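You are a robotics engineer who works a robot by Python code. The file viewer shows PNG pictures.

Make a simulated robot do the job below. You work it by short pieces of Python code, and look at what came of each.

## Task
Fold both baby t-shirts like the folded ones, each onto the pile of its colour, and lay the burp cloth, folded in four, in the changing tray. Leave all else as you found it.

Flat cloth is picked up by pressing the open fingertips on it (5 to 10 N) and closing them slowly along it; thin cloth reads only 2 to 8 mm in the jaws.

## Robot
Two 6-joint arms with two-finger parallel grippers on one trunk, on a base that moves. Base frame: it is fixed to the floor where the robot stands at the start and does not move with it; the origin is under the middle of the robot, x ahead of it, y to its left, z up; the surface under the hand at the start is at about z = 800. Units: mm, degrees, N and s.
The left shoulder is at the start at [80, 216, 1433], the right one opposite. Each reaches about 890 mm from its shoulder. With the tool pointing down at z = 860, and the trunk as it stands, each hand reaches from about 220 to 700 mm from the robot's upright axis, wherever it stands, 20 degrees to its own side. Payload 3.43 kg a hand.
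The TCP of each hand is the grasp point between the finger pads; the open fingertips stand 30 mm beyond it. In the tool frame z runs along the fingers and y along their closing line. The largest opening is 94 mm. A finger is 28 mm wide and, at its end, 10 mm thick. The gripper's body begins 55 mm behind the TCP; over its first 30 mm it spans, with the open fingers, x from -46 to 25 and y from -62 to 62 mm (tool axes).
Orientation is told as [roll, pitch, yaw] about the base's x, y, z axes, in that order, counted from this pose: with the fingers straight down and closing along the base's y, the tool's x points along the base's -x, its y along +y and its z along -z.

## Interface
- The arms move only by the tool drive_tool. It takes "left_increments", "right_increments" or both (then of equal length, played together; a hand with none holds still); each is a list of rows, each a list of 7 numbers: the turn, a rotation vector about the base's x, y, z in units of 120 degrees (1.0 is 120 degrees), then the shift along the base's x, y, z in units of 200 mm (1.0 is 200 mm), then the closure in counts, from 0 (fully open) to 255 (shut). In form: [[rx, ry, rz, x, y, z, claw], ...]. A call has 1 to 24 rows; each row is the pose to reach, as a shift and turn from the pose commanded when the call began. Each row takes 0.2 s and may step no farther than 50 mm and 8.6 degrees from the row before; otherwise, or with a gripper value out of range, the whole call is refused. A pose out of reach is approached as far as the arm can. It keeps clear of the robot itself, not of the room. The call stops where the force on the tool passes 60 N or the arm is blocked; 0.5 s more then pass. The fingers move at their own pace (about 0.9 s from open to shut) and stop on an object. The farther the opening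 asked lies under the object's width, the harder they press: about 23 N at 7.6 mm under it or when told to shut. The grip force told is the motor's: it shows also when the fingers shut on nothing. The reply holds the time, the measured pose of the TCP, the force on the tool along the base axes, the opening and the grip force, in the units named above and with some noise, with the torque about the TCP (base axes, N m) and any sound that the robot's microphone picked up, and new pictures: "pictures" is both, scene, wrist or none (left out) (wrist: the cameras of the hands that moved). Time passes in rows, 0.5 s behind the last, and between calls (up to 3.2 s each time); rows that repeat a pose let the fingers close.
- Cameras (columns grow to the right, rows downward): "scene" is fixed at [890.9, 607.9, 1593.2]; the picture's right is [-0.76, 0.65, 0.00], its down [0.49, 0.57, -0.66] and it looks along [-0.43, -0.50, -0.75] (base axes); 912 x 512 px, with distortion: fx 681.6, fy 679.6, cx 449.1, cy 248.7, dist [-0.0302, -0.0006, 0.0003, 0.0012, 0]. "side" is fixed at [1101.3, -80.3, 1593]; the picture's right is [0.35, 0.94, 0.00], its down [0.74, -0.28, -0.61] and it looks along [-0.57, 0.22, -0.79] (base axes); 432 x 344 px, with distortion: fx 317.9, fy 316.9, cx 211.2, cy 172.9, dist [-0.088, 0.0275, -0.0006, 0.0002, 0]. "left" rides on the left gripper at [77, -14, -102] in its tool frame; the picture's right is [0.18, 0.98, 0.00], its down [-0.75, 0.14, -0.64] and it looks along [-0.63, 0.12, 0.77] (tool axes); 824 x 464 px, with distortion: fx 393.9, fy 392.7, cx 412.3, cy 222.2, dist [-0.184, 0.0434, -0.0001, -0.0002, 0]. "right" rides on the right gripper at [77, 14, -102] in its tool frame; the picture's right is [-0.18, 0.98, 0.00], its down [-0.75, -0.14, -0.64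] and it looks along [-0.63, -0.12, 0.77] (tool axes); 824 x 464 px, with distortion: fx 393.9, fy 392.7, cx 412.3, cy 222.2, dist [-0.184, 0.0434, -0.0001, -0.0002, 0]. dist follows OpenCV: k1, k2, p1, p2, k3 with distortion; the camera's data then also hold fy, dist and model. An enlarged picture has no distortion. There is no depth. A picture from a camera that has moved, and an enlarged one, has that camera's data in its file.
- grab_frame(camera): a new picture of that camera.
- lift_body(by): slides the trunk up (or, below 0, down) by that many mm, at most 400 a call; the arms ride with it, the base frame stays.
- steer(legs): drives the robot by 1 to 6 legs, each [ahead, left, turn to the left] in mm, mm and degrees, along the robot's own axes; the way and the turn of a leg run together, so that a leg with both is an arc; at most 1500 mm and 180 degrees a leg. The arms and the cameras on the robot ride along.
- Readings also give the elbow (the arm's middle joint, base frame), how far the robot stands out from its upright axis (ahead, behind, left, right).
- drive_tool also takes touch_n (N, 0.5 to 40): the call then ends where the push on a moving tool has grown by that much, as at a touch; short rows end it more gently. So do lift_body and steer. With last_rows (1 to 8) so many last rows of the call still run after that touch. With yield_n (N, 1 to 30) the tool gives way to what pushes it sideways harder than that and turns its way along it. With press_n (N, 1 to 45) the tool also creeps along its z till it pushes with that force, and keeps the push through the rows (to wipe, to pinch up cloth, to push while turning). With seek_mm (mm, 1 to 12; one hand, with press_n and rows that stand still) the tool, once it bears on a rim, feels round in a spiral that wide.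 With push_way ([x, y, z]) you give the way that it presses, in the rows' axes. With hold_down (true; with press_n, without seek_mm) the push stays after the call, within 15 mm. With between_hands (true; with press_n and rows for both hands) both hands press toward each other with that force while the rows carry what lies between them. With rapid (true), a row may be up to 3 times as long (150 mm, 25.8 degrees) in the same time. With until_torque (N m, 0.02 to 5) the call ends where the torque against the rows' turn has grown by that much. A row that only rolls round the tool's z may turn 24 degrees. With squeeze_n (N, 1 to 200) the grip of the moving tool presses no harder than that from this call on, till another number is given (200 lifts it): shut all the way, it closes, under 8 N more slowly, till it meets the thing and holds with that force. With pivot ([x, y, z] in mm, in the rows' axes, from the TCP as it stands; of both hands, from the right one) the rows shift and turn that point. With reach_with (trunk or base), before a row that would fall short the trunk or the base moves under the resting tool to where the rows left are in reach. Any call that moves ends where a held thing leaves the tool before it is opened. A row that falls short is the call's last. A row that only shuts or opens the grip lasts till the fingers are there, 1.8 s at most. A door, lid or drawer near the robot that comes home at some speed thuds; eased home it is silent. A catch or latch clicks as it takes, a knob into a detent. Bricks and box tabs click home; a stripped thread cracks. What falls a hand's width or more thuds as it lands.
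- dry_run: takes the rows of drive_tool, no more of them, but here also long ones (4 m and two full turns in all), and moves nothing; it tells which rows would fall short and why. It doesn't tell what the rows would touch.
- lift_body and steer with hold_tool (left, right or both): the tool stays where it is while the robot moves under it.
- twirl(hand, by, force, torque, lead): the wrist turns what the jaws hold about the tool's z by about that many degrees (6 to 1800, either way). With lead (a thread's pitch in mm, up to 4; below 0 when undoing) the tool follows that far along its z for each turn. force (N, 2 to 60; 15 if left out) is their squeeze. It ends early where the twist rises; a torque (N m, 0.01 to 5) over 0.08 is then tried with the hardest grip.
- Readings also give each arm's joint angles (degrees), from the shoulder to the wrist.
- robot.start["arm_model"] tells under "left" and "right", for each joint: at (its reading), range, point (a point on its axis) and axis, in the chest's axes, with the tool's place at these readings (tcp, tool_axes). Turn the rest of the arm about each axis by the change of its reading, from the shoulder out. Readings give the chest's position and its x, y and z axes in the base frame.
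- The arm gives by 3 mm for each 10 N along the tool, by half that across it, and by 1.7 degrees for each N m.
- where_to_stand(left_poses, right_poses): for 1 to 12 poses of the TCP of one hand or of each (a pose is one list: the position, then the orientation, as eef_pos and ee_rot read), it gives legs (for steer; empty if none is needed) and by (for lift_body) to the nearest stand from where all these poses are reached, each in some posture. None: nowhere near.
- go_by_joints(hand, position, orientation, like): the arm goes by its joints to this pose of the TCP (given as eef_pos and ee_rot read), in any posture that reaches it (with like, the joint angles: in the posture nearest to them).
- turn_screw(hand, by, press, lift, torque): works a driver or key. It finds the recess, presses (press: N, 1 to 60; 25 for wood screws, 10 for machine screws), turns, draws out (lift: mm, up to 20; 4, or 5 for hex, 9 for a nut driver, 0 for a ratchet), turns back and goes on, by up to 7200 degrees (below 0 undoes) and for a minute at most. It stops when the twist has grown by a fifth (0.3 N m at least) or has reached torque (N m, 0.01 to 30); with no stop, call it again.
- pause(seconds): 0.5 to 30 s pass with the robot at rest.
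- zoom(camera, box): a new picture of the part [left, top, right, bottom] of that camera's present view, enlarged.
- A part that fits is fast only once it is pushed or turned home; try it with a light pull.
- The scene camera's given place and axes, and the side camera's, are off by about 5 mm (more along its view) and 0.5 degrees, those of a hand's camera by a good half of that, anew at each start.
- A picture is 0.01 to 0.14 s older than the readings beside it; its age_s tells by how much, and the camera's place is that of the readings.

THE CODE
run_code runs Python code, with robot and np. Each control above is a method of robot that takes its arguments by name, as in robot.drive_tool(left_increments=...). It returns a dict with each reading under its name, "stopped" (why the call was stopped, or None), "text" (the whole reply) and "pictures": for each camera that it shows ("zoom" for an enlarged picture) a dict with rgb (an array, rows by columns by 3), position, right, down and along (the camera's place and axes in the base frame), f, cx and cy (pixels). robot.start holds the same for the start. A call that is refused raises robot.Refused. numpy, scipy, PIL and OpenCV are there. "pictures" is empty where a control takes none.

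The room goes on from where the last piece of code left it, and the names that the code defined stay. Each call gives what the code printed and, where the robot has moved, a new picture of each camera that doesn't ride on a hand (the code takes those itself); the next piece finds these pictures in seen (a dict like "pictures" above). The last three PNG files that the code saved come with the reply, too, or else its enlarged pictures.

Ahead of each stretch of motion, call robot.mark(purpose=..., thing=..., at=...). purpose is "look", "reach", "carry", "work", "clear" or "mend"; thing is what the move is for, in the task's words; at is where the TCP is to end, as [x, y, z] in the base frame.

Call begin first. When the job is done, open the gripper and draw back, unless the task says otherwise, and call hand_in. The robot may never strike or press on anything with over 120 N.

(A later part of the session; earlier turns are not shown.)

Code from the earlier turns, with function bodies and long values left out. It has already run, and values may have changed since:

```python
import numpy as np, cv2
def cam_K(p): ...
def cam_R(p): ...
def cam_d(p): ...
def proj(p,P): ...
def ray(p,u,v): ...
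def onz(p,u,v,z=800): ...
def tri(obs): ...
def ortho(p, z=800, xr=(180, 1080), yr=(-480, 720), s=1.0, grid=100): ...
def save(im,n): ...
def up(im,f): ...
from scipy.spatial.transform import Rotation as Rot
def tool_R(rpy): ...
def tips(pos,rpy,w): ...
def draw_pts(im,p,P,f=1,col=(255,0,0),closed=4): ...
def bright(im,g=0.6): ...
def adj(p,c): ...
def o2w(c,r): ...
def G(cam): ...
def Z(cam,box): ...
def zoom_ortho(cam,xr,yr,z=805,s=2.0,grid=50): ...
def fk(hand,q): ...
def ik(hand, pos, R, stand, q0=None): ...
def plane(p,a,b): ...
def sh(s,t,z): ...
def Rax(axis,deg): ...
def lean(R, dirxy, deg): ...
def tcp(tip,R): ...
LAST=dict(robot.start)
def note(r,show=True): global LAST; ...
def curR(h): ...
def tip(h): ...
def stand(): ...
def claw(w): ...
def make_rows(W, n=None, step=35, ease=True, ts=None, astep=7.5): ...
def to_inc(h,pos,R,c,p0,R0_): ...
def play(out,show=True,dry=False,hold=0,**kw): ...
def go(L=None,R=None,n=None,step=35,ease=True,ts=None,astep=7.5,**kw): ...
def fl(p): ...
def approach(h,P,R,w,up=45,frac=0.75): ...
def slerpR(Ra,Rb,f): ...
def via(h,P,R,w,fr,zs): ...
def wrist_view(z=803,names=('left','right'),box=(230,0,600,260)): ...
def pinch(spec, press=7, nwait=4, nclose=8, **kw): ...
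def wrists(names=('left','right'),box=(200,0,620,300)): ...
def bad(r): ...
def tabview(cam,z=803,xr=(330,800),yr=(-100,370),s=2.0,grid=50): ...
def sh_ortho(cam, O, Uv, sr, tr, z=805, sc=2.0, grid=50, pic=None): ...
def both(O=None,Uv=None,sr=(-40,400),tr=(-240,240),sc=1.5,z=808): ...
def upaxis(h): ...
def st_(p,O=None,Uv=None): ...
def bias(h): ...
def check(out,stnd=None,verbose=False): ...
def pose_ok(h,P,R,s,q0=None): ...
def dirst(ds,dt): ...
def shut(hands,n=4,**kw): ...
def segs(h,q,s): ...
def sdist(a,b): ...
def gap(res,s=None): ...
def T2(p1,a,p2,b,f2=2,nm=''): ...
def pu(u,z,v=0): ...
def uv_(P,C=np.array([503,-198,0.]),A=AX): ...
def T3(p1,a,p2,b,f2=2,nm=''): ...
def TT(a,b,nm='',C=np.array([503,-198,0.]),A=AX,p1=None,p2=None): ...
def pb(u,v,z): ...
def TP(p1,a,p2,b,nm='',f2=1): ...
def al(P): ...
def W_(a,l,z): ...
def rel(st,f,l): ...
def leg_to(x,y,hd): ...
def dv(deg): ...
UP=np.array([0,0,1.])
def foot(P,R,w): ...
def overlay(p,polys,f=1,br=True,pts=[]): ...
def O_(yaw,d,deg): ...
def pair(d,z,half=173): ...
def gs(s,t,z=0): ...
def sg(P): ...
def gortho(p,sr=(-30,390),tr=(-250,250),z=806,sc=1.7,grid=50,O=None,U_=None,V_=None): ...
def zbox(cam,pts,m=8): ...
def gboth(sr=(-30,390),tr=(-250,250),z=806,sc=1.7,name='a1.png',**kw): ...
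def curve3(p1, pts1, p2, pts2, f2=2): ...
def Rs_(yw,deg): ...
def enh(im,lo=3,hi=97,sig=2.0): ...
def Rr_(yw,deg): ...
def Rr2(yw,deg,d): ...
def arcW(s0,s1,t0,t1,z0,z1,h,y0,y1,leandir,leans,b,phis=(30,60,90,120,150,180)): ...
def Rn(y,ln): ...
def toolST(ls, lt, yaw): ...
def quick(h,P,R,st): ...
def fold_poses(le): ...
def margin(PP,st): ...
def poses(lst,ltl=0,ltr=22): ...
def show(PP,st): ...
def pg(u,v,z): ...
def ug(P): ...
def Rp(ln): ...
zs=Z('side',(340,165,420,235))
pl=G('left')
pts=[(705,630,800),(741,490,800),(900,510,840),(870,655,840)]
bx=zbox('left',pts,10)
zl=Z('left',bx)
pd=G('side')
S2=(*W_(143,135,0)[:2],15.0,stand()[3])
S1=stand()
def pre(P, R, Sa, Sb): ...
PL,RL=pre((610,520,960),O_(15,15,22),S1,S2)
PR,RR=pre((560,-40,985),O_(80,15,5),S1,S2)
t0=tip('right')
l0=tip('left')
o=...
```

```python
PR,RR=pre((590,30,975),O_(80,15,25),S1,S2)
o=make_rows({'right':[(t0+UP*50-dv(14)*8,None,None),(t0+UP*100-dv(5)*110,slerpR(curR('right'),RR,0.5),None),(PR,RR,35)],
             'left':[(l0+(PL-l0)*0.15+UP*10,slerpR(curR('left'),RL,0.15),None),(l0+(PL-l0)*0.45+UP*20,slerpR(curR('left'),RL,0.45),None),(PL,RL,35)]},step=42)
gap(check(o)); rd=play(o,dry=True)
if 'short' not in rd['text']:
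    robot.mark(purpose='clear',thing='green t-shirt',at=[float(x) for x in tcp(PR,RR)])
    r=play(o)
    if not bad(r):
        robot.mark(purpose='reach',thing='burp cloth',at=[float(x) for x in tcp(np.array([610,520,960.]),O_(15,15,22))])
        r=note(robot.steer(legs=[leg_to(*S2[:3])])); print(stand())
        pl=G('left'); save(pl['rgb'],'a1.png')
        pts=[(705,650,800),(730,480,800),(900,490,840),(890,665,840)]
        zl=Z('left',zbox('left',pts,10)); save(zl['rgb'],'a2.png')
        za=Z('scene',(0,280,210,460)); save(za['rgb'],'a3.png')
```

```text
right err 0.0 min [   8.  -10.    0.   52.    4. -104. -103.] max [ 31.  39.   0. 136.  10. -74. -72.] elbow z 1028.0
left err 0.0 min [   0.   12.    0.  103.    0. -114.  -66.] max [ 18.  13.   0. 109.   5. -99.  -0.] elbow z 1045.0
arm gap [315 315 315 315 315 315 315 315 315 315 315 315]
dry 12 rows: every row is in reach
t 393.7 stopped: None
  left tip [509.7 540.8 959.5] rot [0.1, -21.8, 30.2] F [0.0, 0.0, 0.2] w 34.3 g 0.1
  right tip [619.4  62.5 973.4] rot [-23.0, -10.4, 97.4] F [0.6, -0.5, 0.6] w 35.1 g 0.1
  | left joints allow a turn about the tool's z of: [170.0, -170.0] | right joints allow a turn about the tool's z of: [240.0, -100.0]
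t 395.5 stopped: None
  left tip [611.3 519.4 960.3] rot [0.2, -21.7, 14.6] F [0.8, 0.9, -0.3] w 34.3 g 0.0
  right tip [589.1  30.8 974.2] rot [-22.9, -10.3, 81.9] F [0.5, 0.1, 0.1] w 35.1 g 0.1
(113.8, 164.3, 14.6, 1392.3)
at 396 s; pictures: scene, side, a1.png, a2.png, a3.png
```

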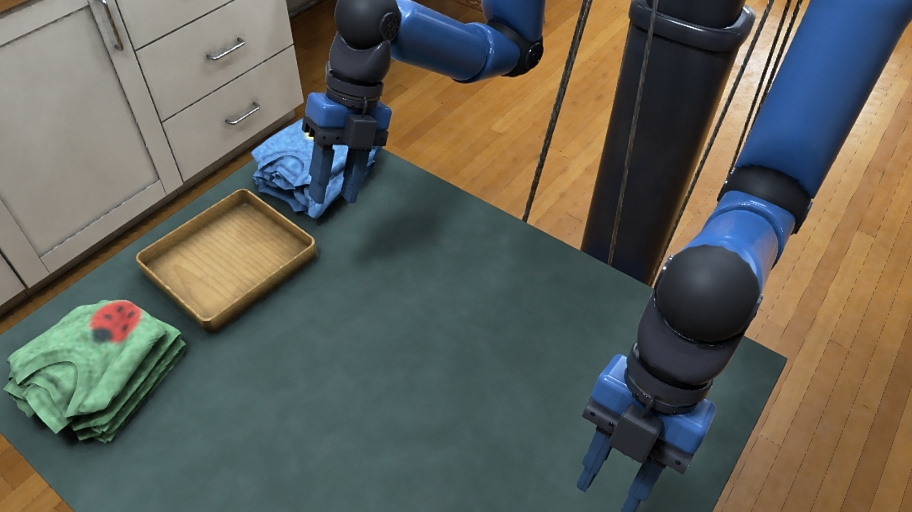

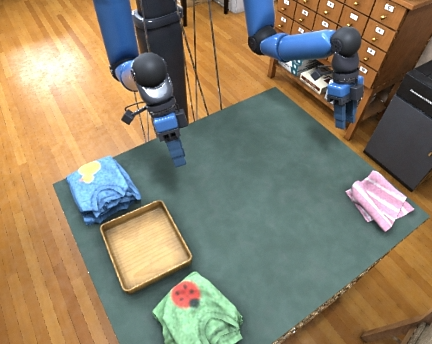

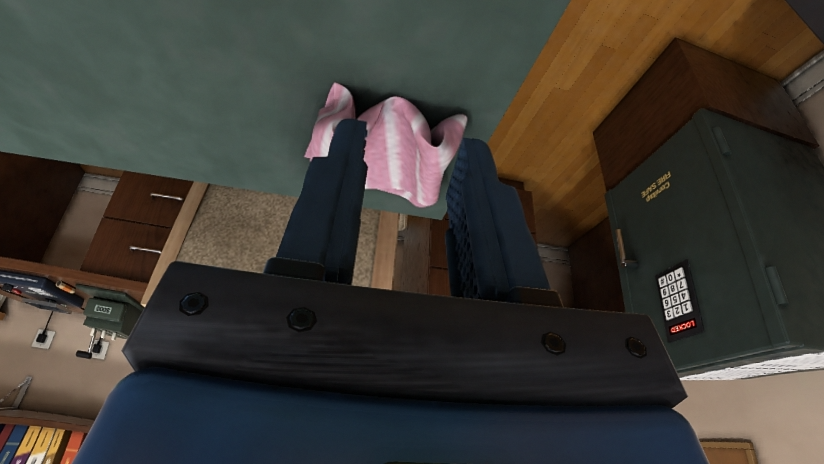

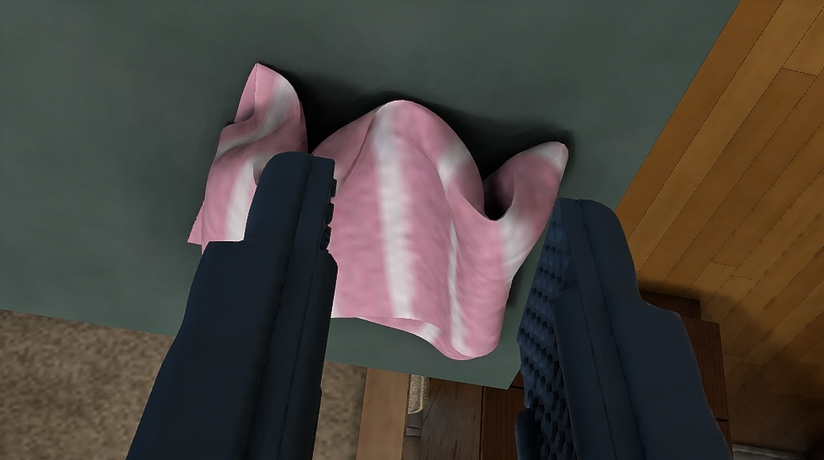

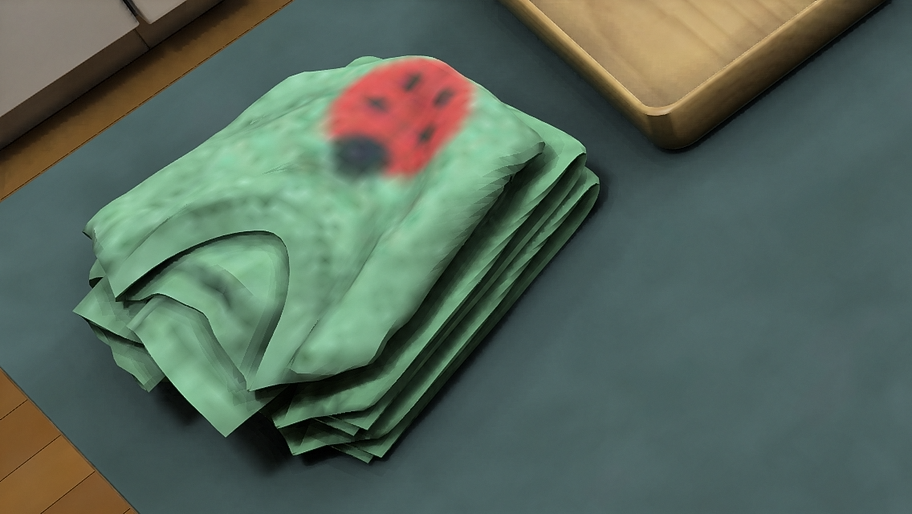

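```python
zl1=Z('left',(295,72,480,215)); save(np.ascontiguousarray(up(zl1['rgb'],2)[::-1,::-1]),'a1.png')
zl2=Z('left',(298,74,385,165)); save(np.ascontiguousarray(up(zl2['rgb'],2)[::-1,::-1]),'a2.png')
zs2=Z('side',(343,180,393,232)); save(up(zs2['rgb'],3),'a3.png')
print(zl1['rgb'].shape, zl1['position'])
```

```text
(460, 824, 3) [ 498.7  473.3 1052.3]
at 396 s; pictures: a1.png, a2.png, a3.png
```

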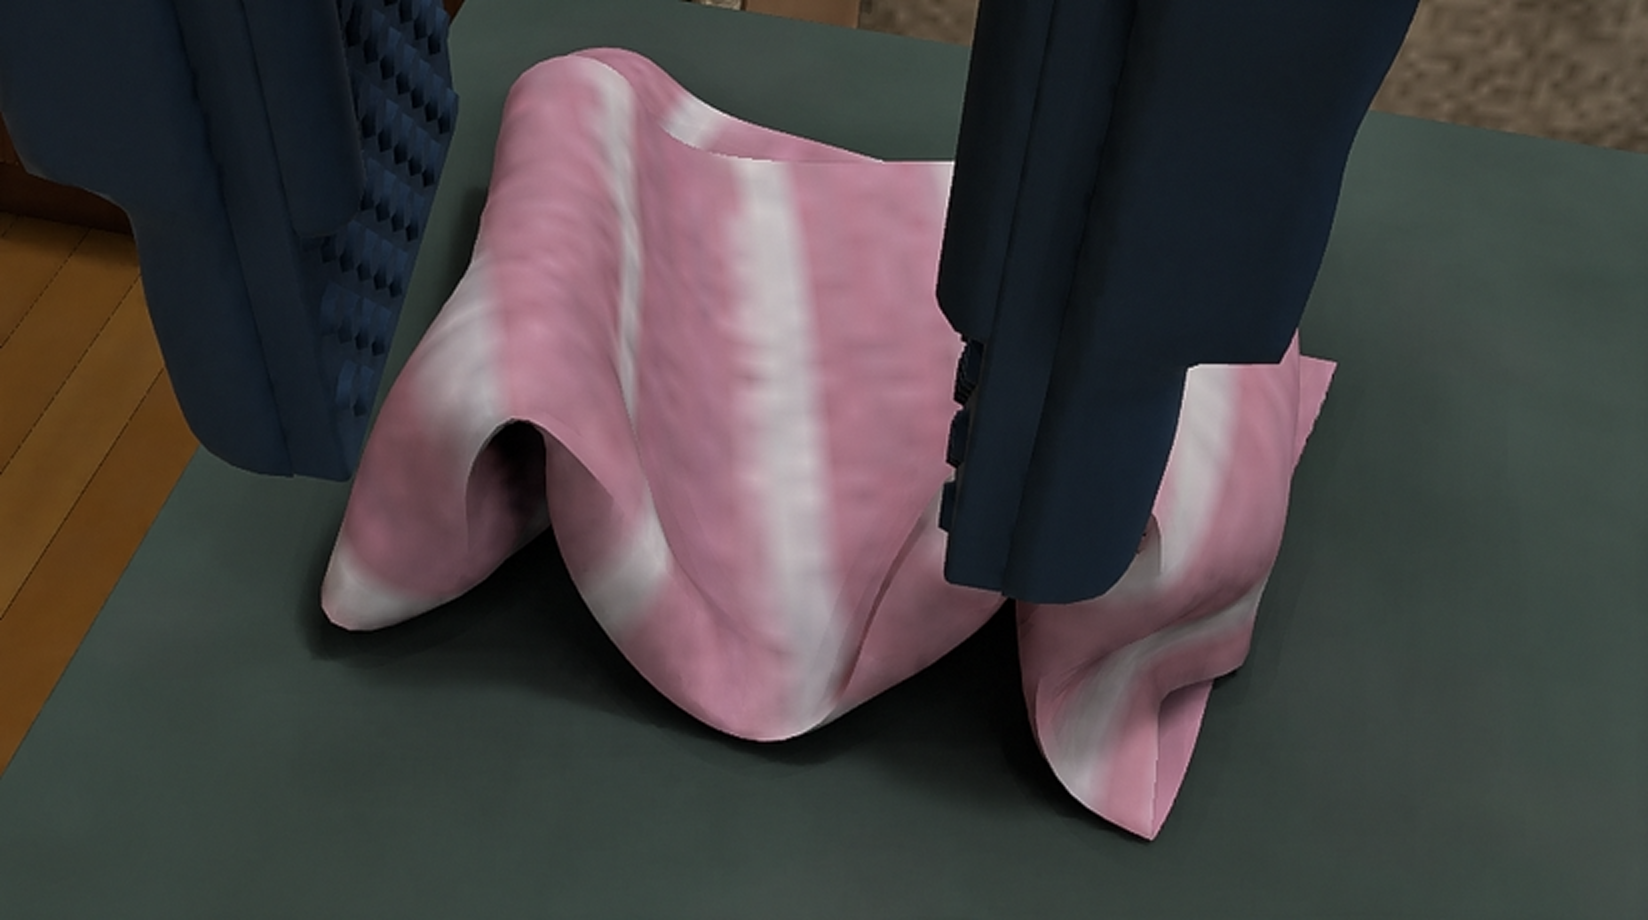

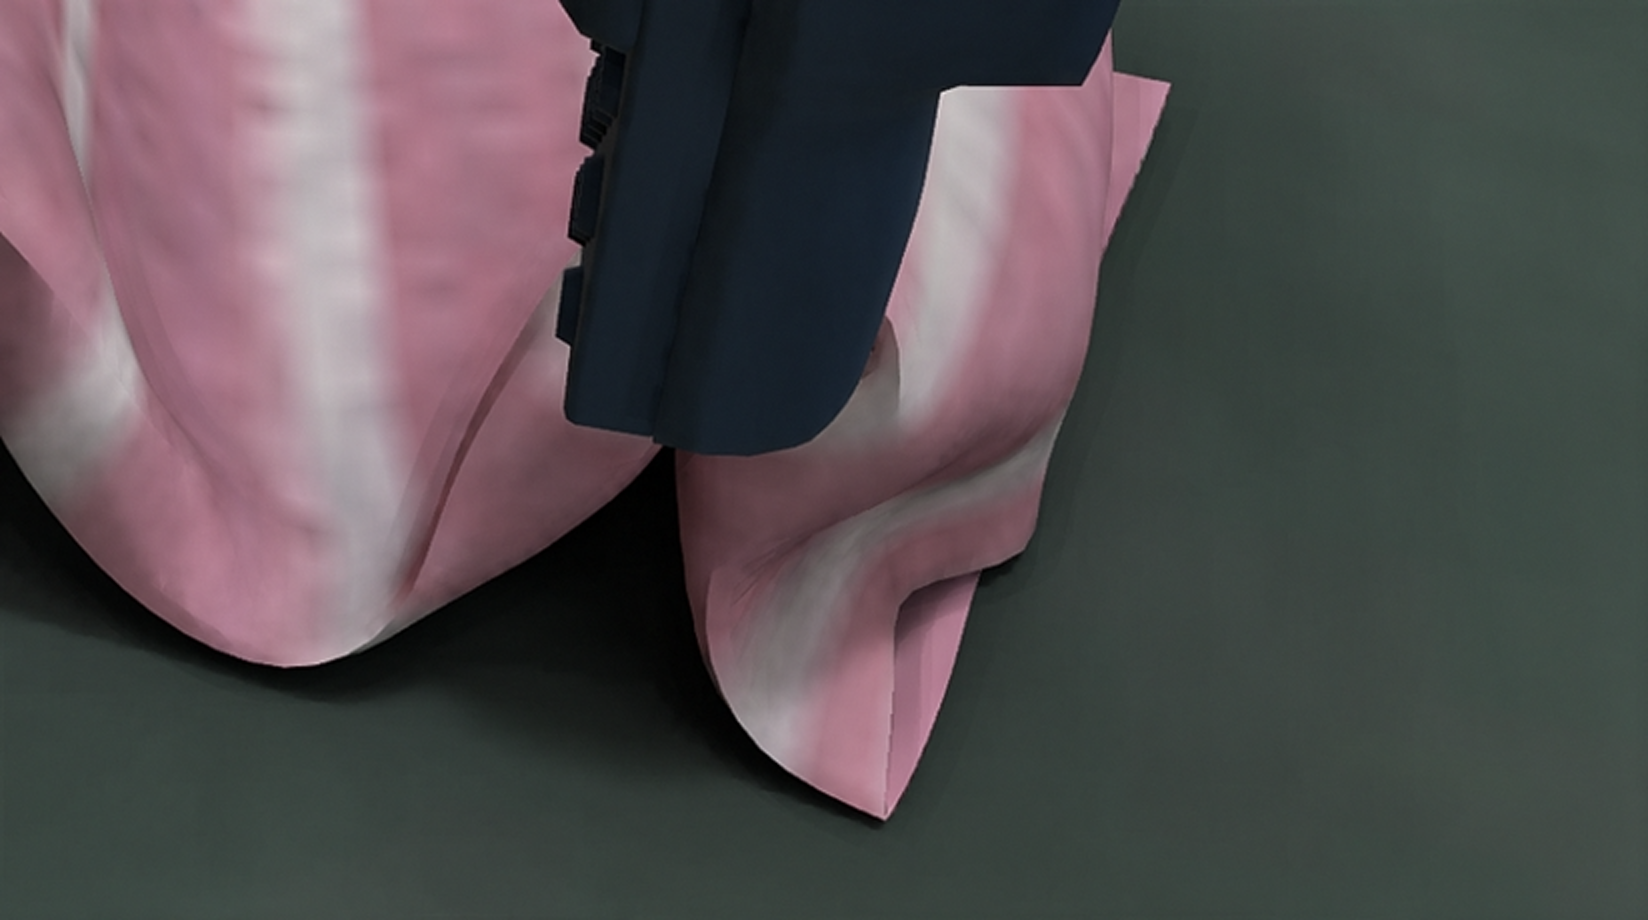

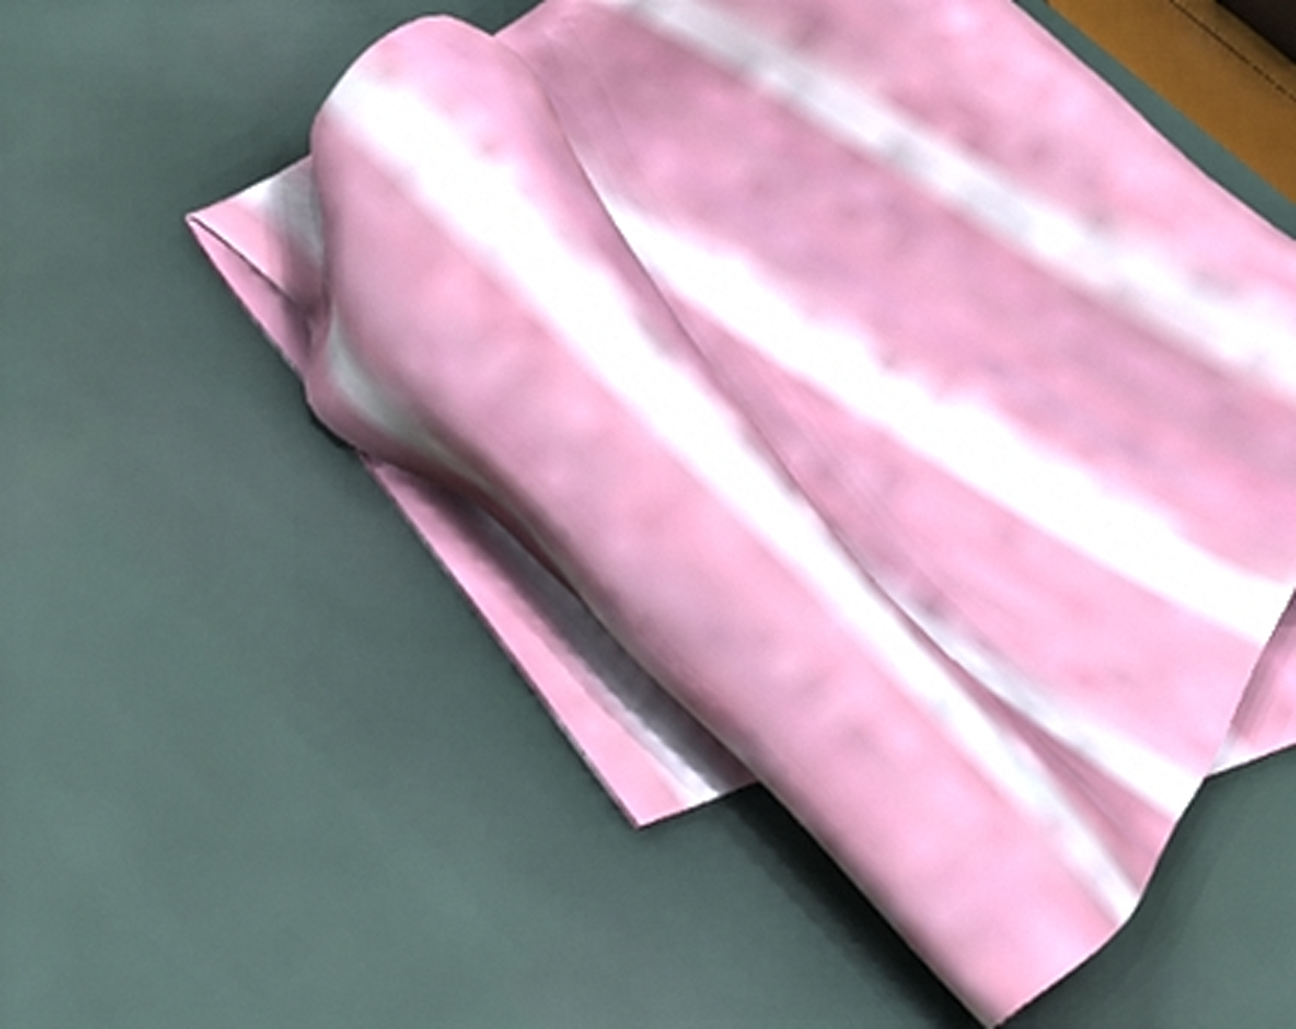

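```python
def rp(p,u,v,f=2):
    H_,W2=p['rgb'].shape[:2]; return ((W2*f-1-u)/f,(H_*f-1-v)/f)
zs=Z('side',(340,165,420,235))
C1=TP(zl1,rp(zl1,1336,363),zs,(303,551),'C1',f2=2)
F1=TP(zl1,rp(zl1,1154,839),zs,(81,251),'fold right end',f2=2)
K1=TP(zl1,rp(zl1,1243,664),zs,(165,368),'kink',f2=2)
T1=TP(zl1,rp(zl1,520,418),zs,(355,57),'left ridge near top',f2=2)
T2_=TP(zl1,rp(zl1,560,58),zs,(693,314),'left ridge far top',f2=2)
T3=TP(zl1,rp(zl1,600,48),zs,(772,430),'bottom ridge far top',f2=2)
T4=TP(zl1,rp(zl1,762,163),zs,(622,444),'stripe4 far end',f2=2)
for uv in [(330,620),(770,741)]: print(onz(zl1,*rp(zl1,*uv),803).round())
pr=G('right'); print(proj(pr,np.array([C1,F1])).round()); save(pr['rgb'],'a1.png')
```

```text
C1 [853. 491. 803.] err 1.6
fold right end [738. 494. 802.] err 2.1
kink [783. 492. 798.] err 4.4
left ridge near top [727. 586. 846.] err 3.4
left ridge far top [837. 633. 829.] err 2.5
bottom ridge far top [872. 642. 811.] err 3.2
stripe4 far end [858. 601. 805.] err 3.1
[718. 608. 803.]
[727. 543. 803.]
[[414. 296.]
 [476. 305.]]
at 396 s; pictures: a1.png
```

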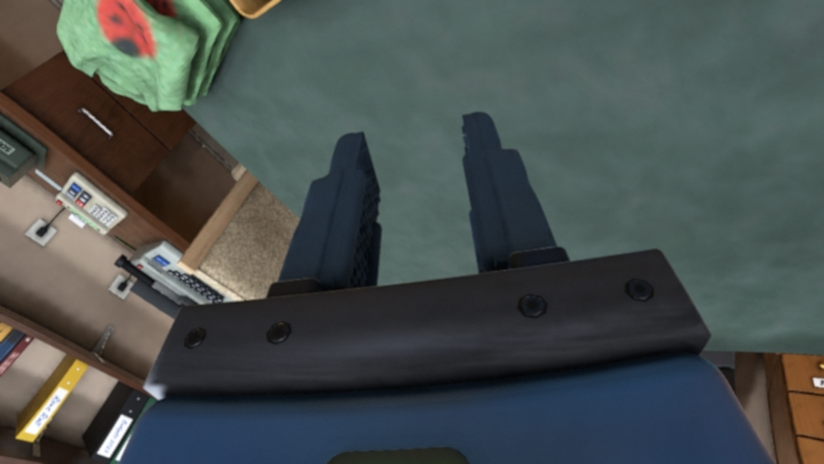

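```python
S3=(stand()[0],stand()[1],2.0,stand()[3])
RF=O_(-65,25,5); PF=np.array([743,495,0.])
print(pose_ok('left',PF+UP*802,RF,S3), quick('left',PF+UP*802,RF,S3))
print(pose_ok('left',np.array([485,105,815.]),RF,S3), quick('left',np.array([485,105,815.]),RF,S3))
robot.mark(purpose='reach',thing='burp cloth',at=[float(x) for x in tcp(PF+UP*802,RF)])
r=note(robot.steer(legs=[[0,0,2.0-stand()[2]]])); print(stand())
l0=tip('left')
o=make_rows({'left':[(np.array([728,470,900.]),slerpR(curR('left'),RF,0.75),36),(PF+UP*845,RF,36)]},step=35,astep=8)
gap(check(o)); rd=play(o,dry=True)
if 'short' not in rd['text']:
    r=play(o)
    pl=G('left'); save(overlay(pl,foot(PF+UP*802,RF,36),f=2,br=False,pts=[F1]),'a1.png')
    zs=Z('side',(325,160,420,235)); save(overlay(zs,foot(PF+UP*802,RF,36),f=2,br=False),'a2.png')
```

```text
(array([  9.,  35.,   0.,  47.,  -1., -77., -76.]), 0.0) (np.float64(-8.873108432409254), np.float64(653.6421278242445), np.float64(70.44429118770174), np.float64(40.94740415549114))
(array([-48.,   7.,   0.,  92.,  -5., -97., -20.]), 0.0) (np.float64(47.646058934035665), np.float64(527.6901460000781), np.float64(90.42710297447071), np.float64(12.8664229174146))
t 396.9 stopped: None
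  left tip [677.6 401.  958.4] rot [0.2, -21.8, 1.9] F [0.2, 0.8, 0.4] w 34.3 g 0.0
  right tip [548.1 -70.9 973.1] rot [-23.0, -10.3, 69.2] F [0.3, 0.1, 0.5] w 35.1 g 0.1
(112.3, 165.3, 2.1, 1392.3)
left err 0.0 min [   1.   13.    0.   57.   -1. -101.  -76.] max [  9.  34.   0. 107.   3. -86.  -4.] elbow z 1049.0
arm gap [315 315 315 315 315 315 315 315 315 315 315]
dry 11 rows: every row is in reach
t 399.6 stopped: None
  left tip [742.2 492.3 847.5] rot [5.0, -0.1, -65.2] F [-0.1, 0.5, 0.3] w 35.2 g 0.0
  right tip [547.8 -72.  973. ] rot [-23.0, -10.4, 69.2] F [-0.2, -0.2, -0.1] w 35.1 g 0.1
  | left joints allow a turn about the tool's z of: [90.0, -240.0]
at 400 s; pictures: scene, side, a1.png, a2.png
```

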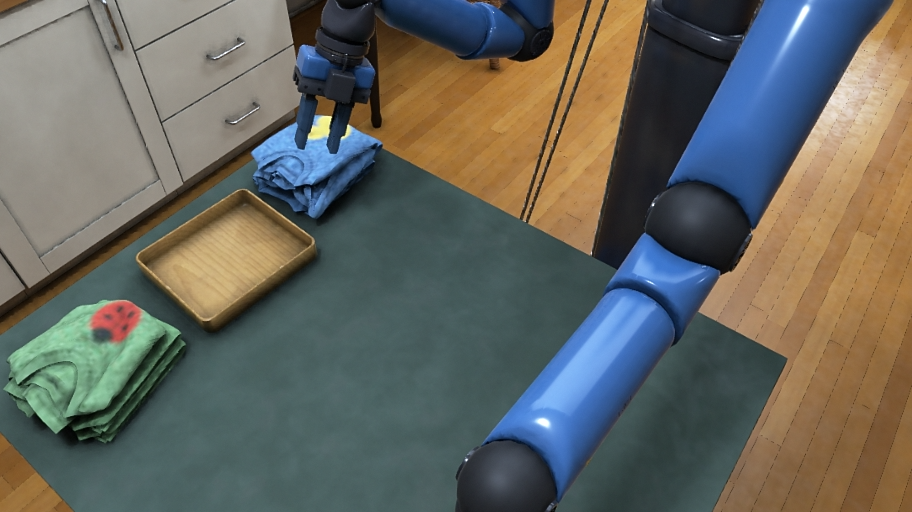

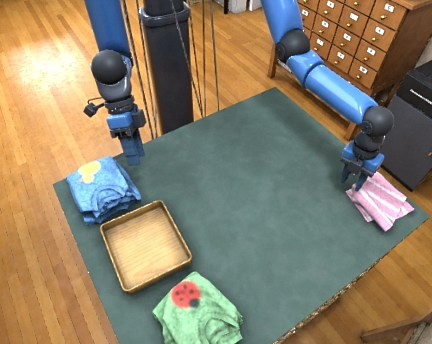

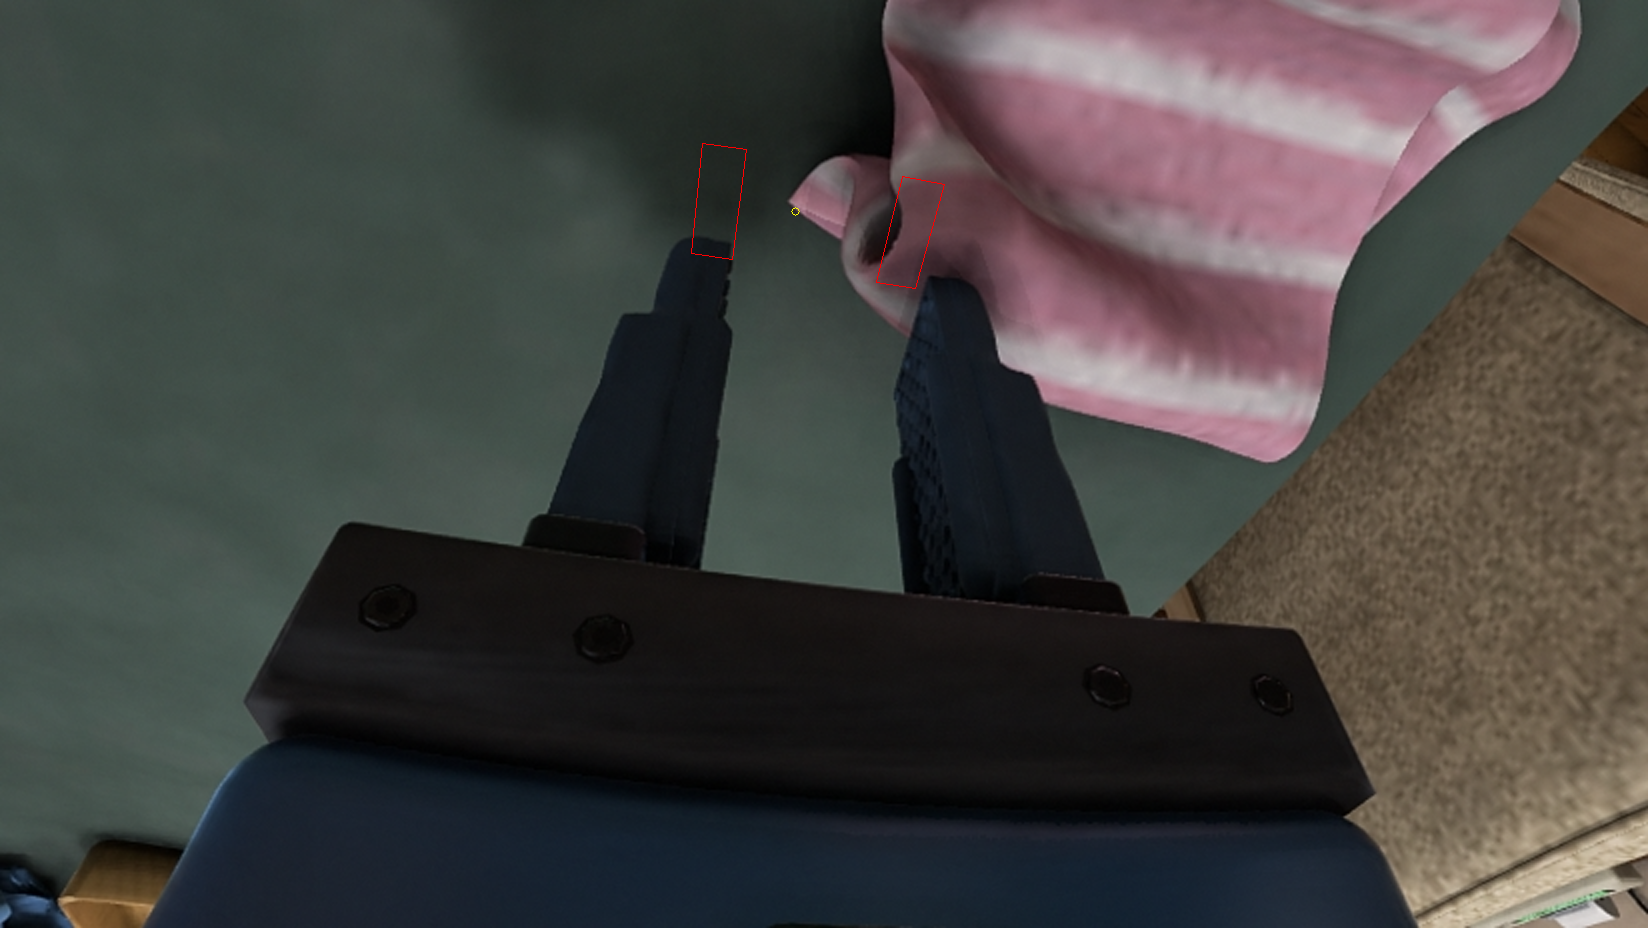

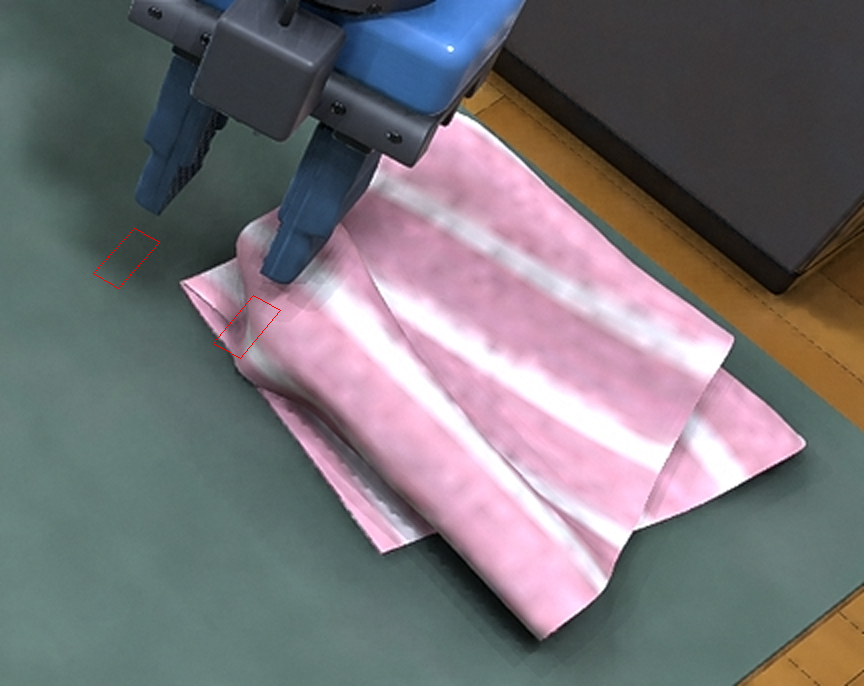

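```python
r=go(L=[(np.array([735,476,830.]),RF,32),(np.array([736,479,815.]),None,30),(np.array([741,491,812.]),None,30)],n=7)
r=pinch({'left':(UP*-7,dv(25)*11)},press=7,nwait=4,nclose=7)
pl=G('left'); save(up(pl['rgb'],2),'a1.png')
zs=Z('side',(325,160,420,235)); save(up(zs['rgb'],2),'a2.png')
```

```text
t 401.6 stopped: None
  left tip [740.9 493.1 811.7] rot [4.9, 0.0, -64.8] F [-0.3, -0.2, 0.5] w 29.9 g 0.1
  right tip [547.9 -72.  973. ] rot [-22.9, -10.4, 69.2] F [-1.1, -0.5, -0.3] w 35.1 g 0.1
  | left joints allow a turn about the tool's z of: [90.0, -240.0]
t 404.3 stopped: None
  left tip [752.9 497.5 803.5] rot [5.6, 0.5, -64.7] F [-0.3, 0.1, 8.2] w 0.0 g 17.6
  right tip [547.3 -72.3 973.2] rot [-23.0, -10.3, 69.2] F [0.3, 0.0, 0.0] w 35.1 g 0.0
  | left joints allow a turn about the tool's z of: [90.0, -240.0]
at 404 s; pictures: scene, side, a1.png, a2.png
```

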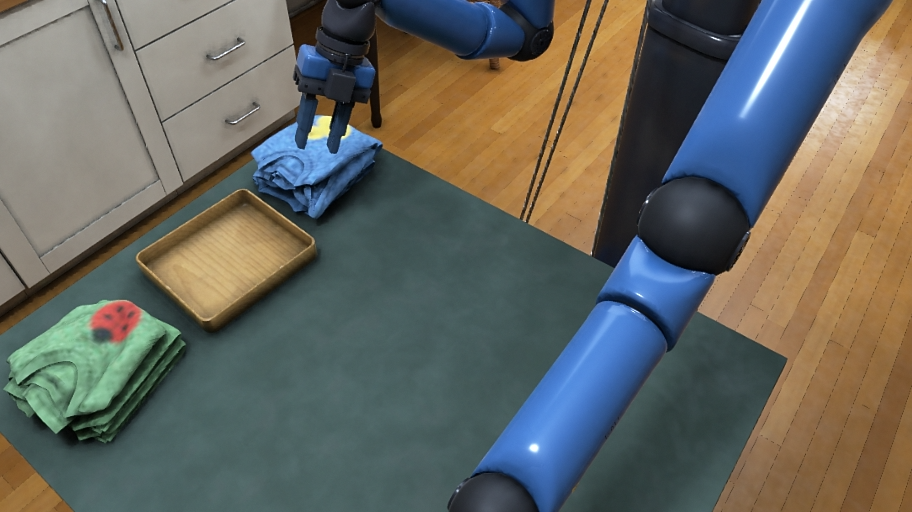

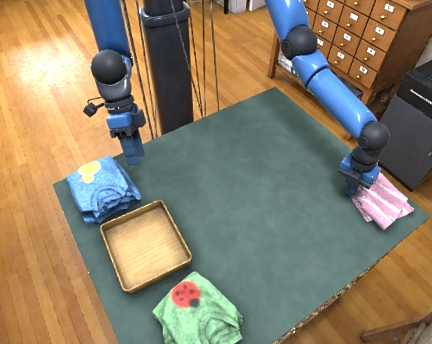

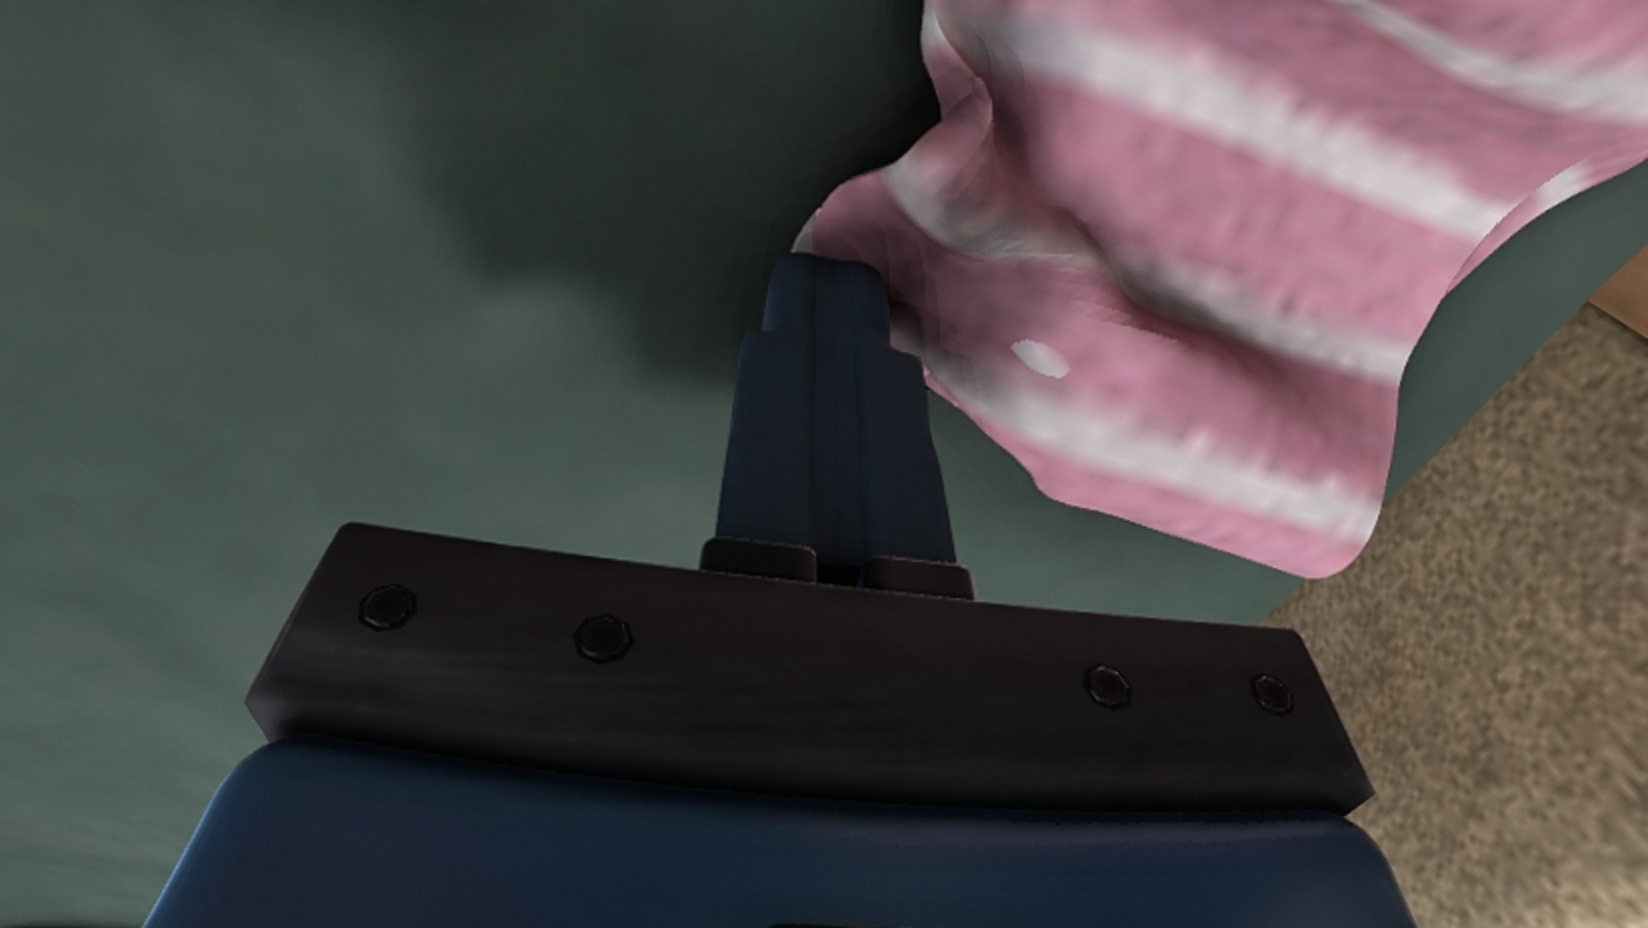

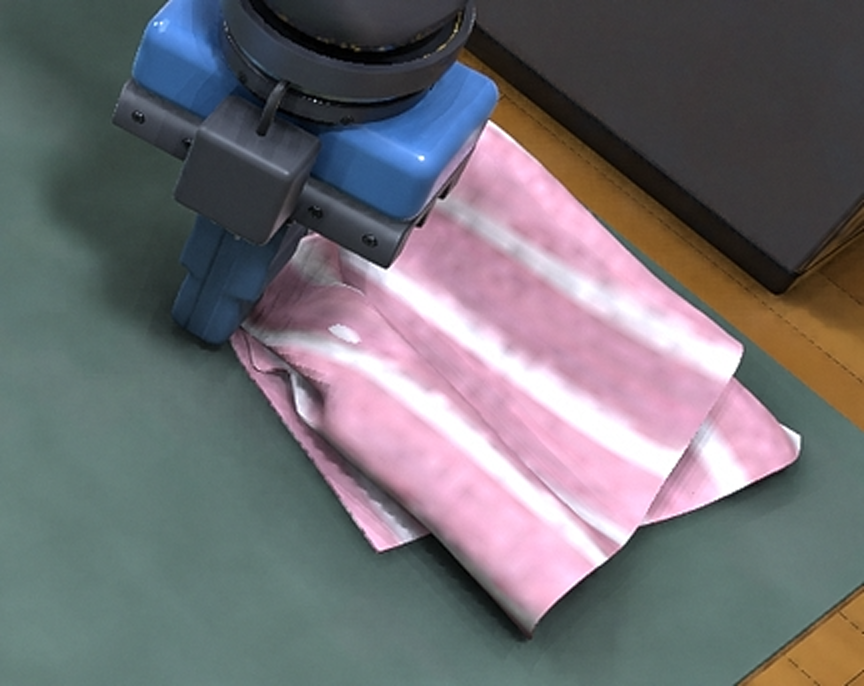

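```python
robot.mark(purpose='mend',thing='burp cloth',at=[float(x) for x in tcp(np.array([744,492,840.]),RF)])
b=bias('left')
r=go(L=[(tip('left')+b+UP*14,None,None),(np.array([742,490,842.]),RF,36)],ts=[2,3],n=6)
pl=G('left'); save(up(pl['rgb'],2),'a1.png')
zs=Z('side',(325,160,420,235)); save(up(zs['rgb'],2),'a2.png')
```

```text
t 405.8 stopped: None
  left tip [739.7 490.8 838.4] rot [4.6, -0.5, -65.1] F [-0.7, -0.5, 0.3] w 36.0 g 0.0
  right tip [547.8 -72.  973.2] rot [-23.0, -10.3, 69.2] F [0.0, -1.0, -0.3] w 35.1 g 0.1
  | left joints allow a turn about the tool's z of: [90.0, -240.0]
at 406 s; pictures: scene, side, a1.png, a2.png
```

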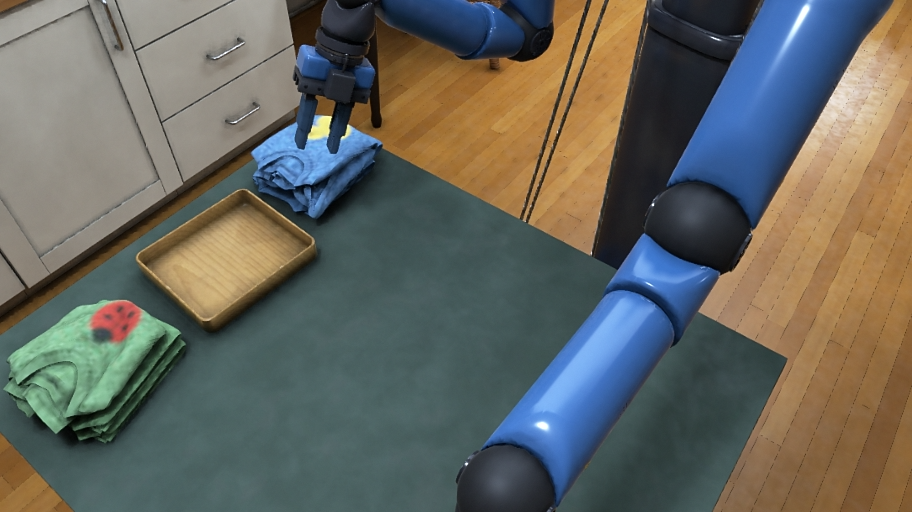

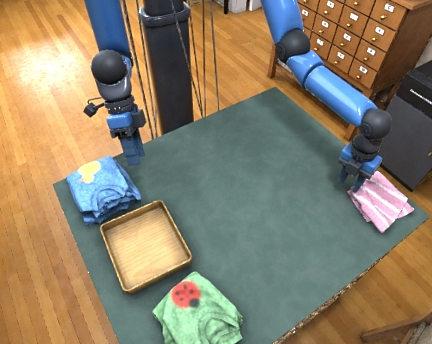

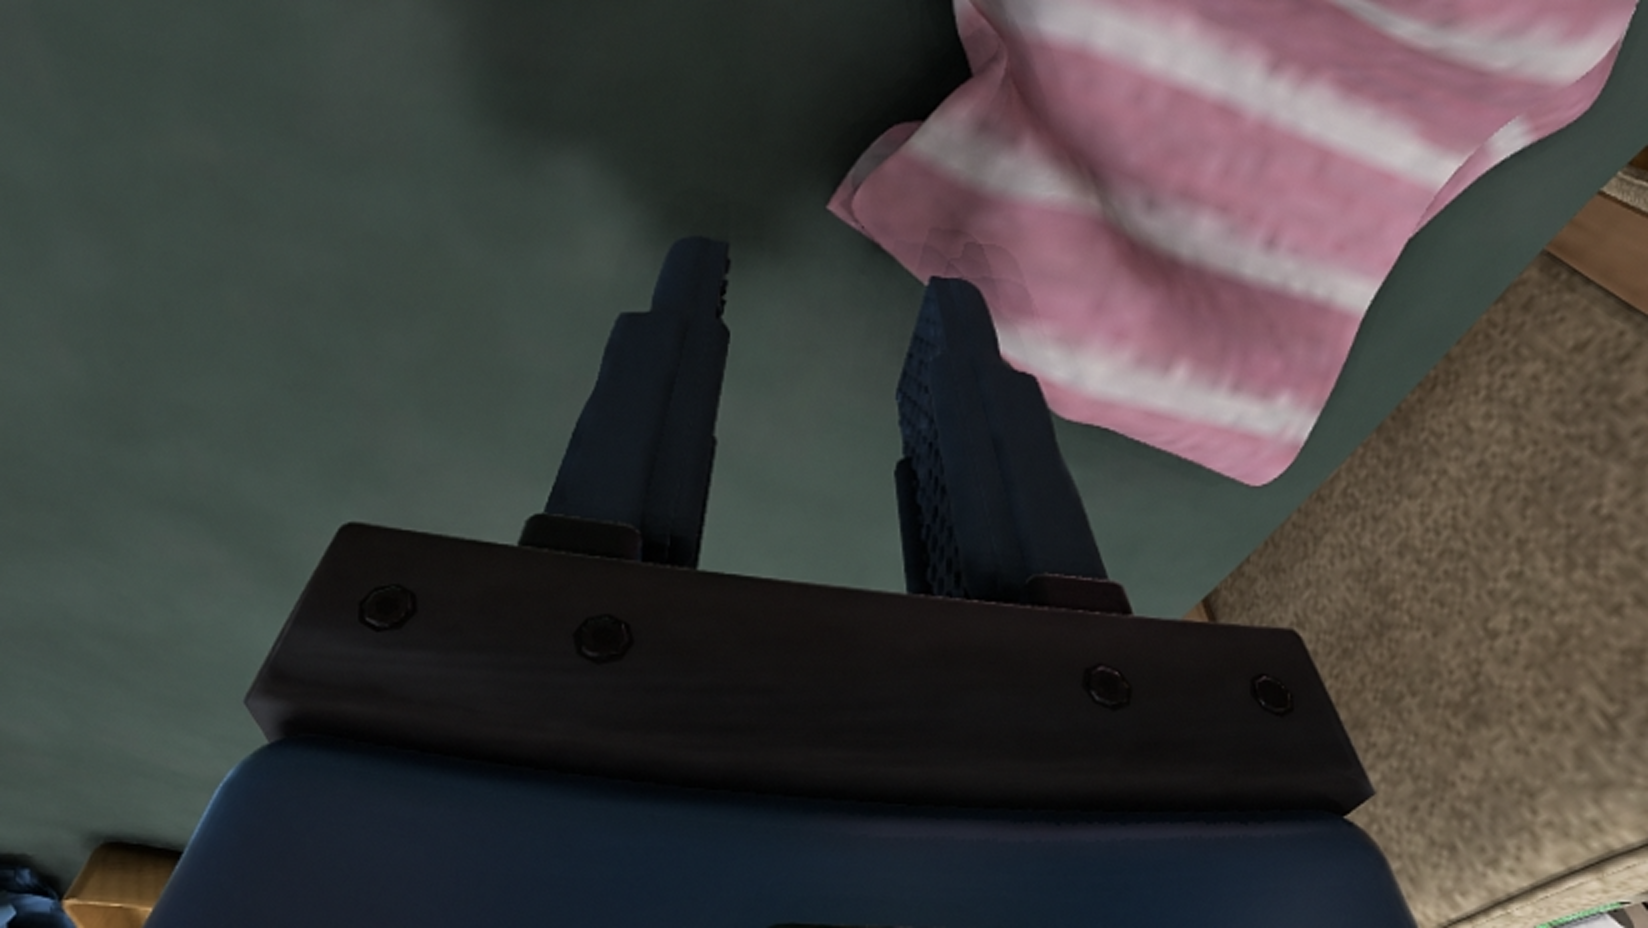

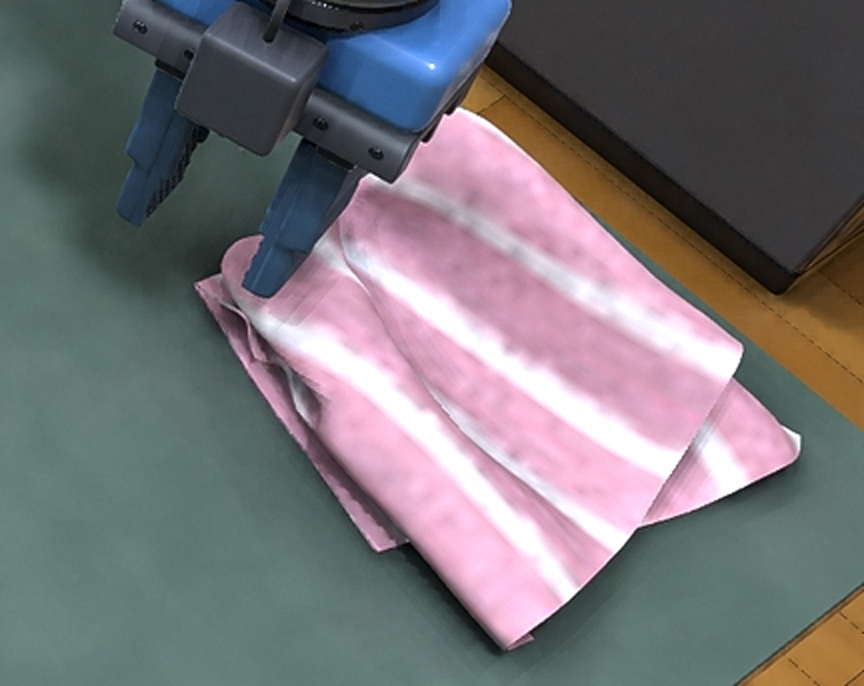

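```python
TP(up_:=dict(pl),(829/2,207/2),zs,(195,287),'corner',f2=2)
TP(pl,(853/2,203/2),zs,(222,268),'loop tip',f2=2)
TP(pl,(1258/2,485/2),zs,(507,650),'roll far',f2=2)
TP(pl,(1308/2,425/2),zs,(572,597),'s2 far',f2=2)
TP(pl,(1370/2,297/2),zs,(621,548),'s3 far',f2=2)
zl=Z('left',(380,0,560,160)); save(up(zl['rgb'],2),'a1.png')
zs2=Z('side',(343,180,400,234)); save(up(zs2['rgb'],3),'a2.png')
```

```text
corner [740. 499. 801.] err 1.8
loop tip [741. 506. 810.] err 1.9
roll far [899. 503. 811.] err 1.2
s2 far [891. 530. 814.] err 1.8
s3 far [879. 567. 802.] err 1.3
at 406 s; pictures: a1.png, a2.png
```

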